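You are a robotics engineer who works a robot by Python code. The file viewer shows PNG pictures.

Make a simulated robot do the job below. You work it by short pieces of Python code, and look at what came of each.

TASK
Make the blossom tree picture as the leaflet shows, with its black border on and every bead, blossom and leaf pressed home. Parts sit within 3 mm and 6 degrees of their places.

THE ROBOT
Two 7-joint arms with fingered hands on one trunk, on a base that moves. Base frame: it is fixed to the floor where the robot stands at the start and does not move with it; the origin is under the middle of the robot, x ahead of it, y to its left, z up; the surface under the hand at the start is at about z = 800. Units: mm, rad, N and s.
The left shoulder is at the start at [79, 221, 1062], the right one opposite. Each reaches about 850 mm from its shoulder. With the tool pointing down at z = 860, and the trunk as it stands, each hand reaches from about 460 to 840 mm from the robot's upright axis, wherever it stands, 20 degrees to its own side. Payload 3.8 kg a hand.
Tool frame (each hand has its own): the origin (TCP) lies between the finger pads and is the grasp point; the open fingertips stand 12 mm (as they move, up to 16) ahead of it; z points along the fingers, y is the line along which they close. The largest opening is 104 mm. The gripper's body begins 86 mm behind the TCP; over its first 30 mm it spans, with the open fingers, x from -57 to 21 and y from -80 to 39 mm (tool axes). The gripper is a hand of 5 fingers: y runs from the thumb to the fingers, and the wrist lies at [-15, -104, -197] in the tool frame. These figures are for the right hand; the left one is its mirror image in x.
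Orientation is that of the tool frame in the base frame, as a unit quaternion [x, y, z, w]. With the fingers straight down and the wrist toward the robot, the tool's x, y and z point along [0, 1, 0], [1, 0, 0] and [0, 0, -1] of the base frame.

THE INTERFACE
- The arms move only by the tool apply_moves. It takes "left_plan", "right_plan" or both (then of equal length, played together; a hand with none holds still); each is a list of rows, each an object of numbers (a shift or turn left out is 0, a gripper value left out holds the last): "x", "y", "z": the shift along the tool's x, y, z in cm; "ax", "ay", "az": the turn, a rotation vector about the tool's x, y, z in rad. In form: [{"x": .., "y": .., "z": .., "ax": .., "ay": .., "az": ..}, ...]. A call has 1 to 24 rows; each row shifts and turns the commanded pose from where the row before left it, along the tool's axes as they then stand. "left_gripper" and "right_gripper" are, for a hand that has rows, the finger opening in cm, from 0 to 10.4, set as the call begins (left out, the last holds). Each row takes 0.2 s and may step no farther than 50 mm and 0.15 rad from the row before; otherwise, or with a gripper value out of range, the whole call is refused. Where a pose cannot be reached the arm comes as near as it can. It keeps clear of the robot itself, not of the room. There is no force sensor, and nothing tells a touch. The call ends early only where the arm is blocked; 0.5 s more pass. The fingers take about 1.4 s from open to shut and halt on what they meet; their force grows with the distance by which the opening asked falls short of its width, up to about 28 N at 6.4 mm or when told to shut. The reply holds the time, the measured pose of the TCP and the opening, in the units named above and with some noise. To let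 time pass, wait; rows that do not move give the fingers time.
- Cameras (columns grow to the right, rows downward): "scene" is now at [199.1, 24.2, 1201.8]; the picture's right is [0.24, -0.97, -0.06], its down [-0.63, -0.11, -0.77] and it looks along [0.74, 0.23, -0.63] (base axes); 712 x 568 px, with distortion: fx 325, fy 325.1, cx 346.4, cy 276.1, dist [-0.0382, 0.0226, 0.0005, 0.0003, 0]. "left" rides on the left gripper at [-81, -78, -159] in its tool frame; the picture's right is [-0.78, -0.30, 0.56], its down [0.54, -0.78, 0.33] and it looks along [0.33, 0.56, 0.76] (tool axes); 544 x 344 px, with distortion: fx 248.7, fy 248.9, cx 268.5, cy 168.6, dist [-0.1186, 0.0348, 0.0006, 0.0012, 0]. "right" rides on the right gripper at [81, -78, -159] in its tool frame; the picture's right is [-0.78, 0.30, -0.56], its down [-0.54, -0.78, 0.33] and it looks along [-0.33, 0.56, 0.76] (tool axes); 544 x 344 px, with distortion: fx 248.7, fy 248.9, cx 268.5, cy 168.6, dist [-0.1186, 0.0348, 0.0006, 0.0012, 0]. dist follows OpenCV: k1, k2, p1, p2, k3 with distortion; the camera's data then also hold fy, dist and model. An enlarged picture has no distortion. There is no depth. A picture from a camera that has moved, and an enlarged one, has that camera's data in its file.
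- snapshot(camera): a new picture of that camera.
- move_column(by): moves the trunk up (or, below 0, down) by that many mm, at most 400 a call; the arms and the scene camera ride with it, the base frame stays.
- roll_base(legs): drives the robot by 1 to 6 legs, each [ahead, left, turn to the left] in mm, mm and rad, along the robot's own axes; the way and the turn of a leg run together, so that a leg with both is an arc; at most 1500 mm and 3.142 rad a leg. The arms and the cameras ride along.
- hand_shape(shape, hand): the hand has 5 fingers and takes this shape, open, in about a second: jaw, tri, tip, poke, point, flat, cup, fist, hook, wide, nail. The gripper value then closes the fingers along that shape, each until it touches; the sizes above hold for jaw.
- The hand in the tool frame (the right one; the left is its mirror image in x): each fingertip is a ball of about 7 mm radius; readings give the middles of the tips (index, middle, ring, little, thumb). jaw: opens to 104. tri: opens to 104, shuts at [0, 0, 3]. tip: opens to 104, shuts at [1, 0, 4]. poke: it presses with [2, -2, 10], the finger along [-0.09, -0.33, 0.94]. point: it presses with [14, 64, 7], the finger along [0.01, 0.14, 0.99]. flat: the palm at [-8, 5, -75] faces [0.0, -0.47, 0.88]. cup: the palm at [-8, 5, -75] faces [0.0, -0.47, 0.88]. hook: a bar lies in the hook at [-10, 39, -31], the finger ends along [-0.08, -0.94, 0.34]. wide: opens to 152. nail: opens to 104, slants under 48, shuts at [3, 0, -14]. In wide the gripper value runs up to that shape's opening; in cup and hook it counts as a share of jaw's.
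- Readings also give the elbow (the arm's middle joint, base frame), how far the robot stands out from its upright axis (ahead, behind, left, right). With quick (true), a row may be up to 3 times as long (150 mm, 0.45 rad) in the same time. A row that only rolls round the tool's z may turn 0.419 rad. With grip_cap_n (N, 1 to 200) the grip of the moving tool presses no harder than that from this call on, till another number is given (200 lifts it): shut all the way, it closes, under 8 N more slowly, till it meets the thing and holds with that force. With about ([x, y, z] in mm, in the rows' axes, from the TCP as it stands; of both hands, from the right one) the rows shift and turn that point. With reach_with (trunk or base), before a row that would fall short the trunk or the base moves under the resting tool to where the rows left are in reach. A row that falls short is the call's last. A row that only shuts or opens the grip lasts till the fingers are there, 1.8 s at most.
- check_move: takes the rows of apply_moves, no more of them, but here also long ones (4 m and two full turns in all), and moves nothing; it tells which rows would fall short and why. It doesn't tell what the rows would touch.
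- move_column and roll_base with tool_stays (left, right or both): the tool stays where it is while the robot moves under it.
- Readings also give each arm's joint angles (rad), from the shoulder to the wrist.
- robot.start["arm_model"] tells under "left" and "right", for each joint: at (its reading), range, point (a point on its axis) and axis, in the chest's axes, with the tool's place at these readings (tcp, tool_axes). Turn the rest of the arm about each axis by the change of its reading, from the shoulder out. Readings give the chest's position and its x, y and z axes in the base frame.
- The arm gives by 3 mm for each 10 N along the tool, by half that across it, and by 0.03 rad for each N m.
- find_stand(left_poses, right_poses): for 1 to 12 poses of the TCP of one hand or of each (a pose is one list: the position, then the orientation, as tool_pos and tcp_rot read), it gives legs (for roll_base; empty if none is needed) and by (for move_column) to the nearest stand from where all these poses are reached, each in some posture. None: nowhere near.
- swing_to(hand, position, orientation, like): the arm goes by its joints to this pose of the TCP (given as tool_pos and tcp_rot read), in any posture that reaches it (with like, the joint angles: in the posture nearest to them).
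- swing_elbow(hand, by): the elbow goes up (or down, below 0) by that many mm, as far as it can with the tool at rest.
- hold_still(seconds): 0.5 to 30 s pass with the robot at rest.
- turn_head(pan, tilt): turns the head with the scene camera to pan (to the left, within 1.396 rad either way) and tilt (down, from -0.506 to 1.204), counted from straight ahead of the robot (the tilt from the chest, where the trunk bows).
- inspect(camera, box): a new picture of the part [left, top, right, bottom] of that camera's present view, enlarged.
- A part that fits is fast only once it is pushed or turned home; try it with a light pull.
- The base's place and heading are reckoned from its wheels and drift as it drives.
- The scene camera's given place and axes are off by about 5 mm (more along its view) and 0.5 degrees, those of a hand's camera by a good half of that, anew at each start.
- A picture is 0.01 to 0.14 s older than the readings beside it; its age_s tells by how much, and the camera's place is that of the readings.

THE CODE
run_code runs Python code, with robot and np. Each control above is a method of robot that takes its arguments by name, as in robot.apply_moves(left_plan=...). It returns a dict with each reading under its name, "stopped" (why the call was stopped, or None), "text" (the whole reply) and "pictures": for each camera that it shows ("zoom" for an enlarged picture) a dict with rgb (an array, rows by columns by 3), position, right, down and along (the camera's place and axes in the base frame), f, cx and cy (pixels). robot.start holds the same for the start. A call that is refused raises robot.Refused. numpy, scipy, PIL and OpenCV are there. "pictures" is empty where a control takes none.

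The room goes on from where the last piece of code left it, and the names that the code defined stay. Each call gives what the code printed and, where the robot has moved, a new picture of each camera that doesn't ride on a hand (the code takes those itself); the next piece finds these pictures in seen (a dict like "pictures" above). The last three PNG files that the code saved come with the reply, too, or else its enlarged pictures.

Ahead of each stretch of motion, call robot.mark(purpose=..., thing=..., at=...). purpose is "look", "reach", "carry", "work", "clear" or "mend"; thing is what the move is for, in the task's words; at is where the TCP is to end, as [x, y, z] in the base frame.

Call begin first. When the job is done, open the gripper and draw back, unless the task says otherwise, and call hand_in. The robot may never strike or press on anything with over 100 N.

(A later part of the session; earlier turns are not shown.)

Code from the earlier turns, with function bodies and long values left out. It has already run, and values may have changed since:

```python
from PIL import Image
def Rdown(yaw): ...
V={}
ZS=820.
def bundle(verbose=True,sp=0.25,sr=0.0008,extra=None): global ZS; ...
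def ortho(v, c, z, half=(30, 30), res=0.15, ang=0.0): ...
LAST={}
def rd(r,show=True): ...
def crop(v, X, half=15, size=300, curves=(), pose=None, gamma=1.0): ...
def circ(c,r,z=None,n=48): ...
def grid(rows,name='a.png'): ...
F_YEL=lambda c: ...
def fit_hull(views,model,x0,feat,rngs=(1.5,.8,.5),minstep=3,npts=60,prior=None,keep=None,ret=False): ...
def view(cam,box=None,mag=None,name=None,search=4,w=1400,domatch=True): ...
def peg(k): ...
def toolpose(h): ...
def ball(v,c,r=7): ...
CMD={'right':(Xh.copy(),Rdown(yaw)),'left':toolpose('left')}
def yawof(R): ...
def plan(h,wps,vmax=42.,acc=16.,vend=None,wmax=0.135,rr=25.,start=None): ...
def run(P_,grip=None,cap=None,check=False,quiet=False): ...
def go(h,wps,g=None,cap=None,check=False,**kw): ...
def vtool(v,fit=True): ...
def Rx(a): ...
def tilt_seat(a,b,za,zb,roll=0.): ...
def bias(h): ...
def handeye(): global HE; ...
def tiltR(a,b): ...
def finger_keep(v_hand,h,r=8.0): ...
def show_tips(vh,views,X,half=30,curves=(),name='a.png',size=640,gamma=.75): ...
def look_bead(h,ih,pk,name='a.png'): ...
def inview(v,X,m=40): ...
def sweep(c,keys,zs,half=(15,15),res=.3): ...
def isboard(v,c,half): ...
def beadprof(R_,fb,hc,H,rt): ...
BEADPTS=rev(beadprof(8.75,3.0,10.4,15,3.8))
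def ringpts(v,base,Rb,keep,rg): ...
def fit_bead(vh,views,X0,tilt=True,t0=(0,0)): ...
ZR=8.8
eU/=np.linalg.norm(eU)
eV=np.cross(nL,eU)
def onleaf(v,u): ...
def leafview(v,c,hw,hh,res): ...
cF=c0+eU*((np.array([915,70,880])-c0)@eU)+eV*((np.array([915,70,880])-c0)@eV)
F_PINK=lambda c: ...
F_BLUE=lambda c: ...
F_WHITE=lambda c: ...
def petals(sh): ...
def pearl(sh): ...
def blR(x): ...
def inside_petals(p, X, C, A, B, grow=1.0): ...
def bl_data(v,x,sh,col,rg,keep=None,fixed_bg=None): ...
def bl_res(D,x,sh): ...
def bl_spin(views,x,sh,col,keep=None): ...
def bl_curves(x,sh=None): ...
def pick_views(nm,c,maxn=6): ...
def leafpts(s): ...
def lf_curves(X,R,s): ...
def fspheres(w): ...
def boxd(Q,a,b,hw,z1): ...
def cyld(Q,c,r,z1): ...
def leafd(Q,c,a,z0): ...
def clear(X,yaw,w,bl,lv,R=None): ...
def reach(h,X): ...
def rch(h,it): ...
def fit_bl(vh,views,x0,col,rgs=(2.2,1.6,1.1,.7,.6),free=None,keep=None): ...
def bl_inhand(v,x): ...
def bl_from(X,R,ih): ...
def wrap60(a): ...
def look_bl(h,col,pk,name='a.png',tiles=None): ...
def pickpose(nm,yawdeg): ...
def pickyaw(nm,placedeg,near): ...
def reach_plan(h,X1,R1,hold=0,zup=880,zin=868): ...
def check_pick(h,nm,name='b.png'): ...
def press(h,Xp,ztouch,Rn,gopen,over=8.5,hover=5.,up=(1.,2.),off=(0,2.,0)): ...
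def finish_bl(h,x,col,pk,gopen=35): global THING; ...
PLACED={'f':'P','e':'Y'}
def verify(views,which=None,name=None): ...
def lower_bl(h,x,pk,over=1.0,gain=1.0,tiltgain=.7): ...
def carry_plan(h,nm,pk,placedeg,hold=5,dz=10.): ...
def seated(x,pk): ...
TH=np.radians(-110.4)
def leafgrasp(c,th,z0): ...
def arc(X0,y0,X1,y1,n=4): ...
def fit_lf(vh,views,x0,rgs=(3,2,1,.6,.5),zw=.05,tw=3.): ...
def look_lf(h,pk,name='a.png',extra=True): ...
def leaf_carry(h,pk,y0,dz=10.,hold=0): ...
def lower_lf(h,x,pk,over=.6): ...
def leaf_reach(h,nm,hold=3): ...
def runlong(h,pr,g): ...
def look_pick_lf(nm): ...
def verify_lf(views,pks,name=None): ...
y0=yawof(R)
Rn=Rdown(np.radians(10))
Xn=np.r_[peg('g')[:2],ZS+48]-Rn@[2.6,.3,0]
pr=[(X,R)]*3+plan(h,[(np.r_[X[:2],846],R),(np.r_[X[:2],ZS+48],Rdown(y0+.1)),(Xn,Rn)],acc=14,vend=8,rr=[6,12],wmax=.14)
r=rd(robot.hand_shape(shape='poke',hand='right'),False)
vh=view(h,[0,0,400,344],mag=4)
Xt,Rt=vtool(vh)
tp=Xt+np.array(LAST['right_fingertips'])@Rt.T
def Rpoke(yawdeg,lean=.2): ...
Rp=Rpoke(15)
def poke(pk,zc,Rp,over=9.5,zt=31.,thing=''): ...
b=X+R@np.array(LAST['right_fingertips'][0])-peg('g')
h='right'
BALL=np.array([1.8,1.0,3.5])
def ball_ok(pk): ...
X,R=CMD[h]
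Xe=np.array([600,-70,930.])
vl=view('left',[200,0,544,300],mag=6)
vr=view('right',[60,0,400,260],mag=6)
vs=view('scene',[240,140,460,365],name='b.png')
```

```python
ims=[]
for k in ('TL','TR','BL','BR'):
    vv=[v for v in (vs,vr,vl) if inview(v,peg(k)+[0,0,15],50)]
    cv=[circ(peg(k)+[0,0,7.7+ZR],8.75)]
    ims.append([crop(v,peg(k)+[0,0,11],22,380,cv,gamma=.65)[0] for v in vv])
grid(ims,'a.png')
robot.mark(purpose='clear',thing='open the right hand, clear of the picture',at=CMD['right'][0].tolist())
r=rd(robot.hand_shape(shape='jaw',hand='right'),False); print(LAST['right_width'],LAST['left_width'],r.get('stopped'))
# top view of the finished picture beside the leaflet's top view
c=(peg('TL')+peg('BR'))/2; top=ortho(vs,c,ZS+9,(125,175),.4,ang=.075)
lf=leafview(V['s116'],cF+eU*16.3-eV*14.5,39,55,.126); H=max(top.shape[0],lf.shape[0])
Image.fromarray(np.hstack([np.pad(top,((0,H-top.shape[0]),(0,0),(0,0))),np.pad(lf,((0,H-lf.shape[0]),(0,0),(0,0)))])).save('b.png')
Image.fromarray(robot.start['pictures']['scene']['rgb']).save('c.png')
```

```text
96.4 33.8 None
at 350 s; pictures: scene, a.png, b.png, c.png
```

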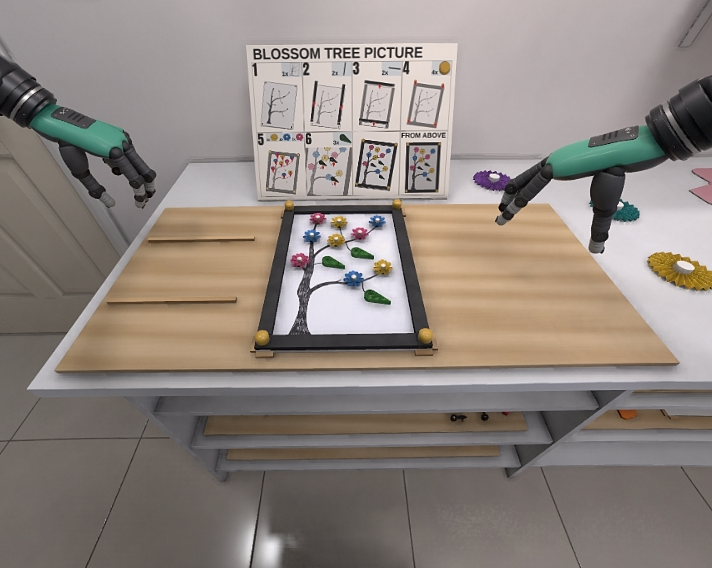

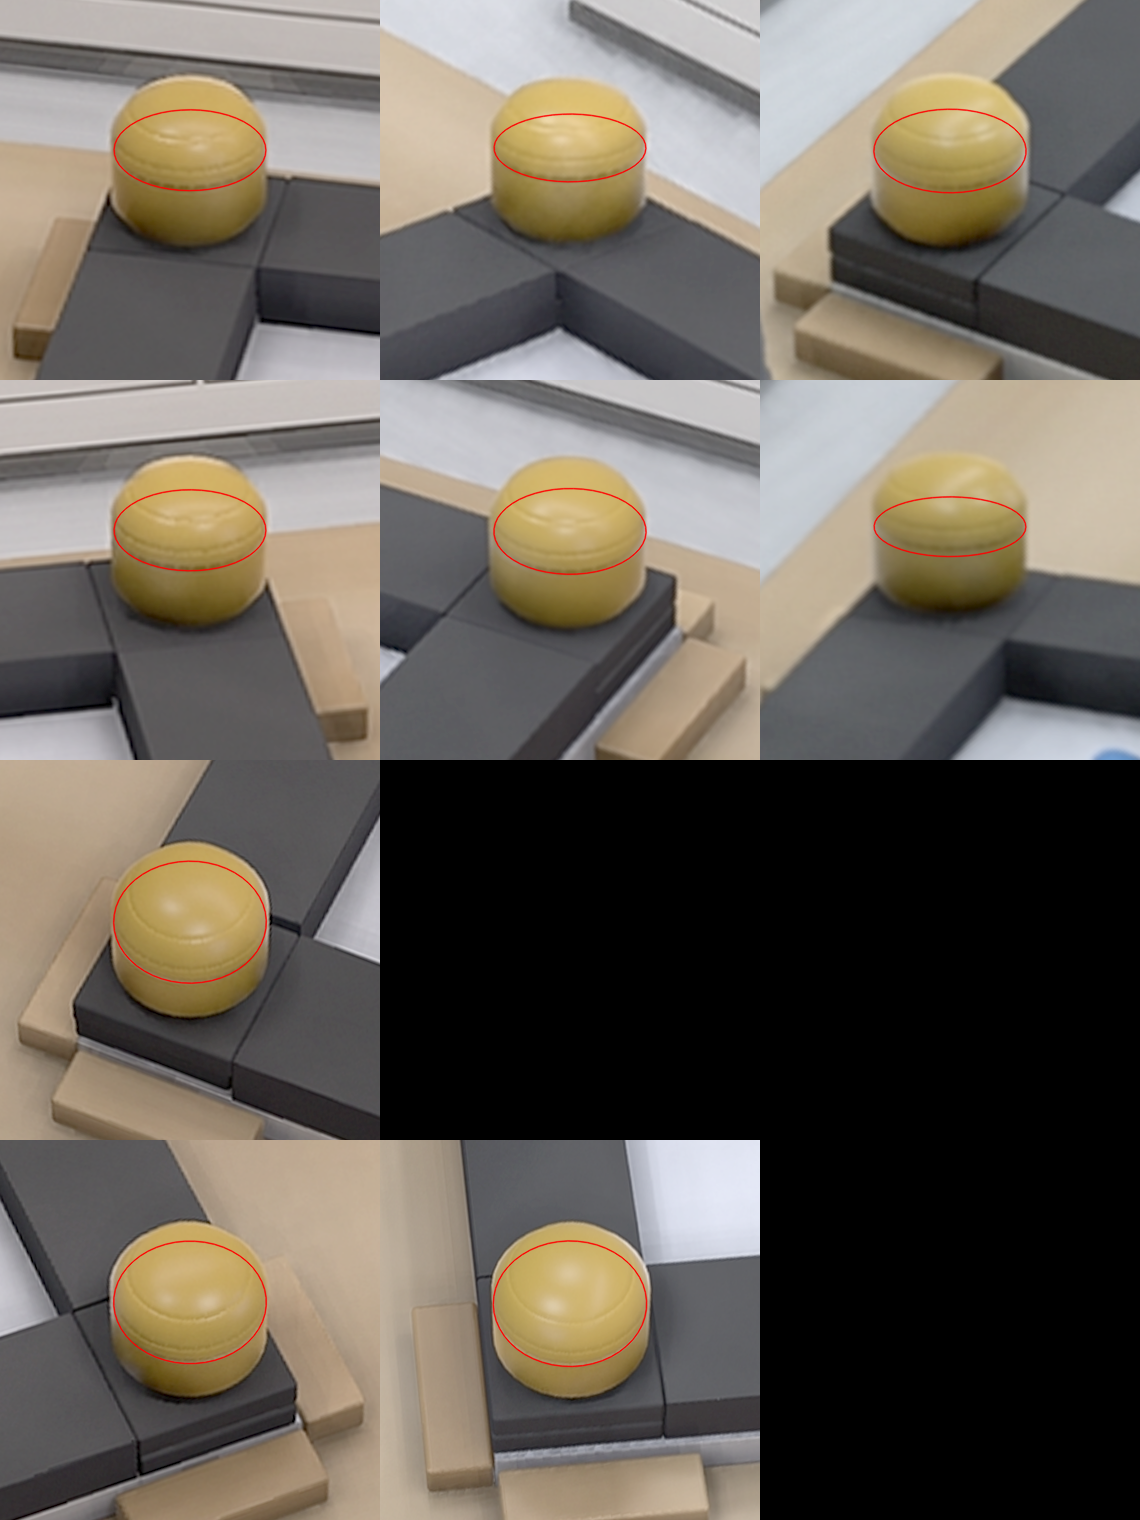

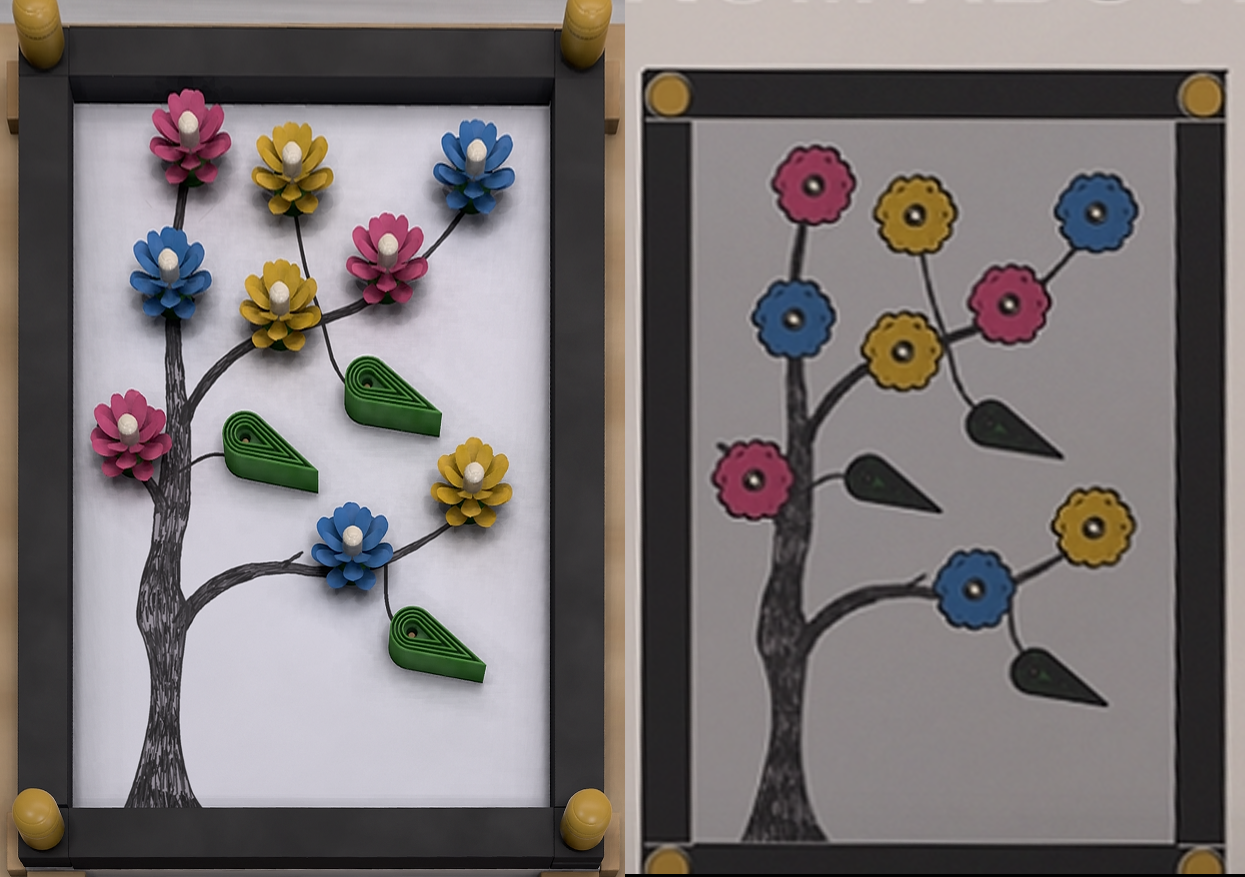

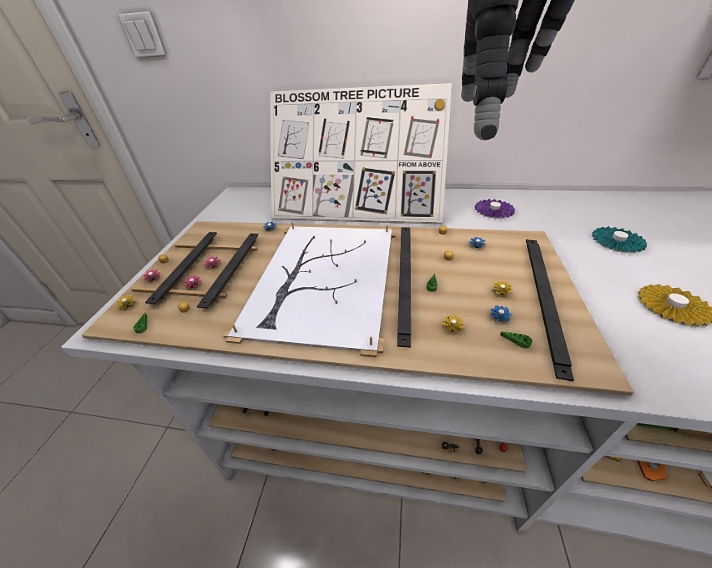

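Request:
hand_in()

```text
Handed in.
```

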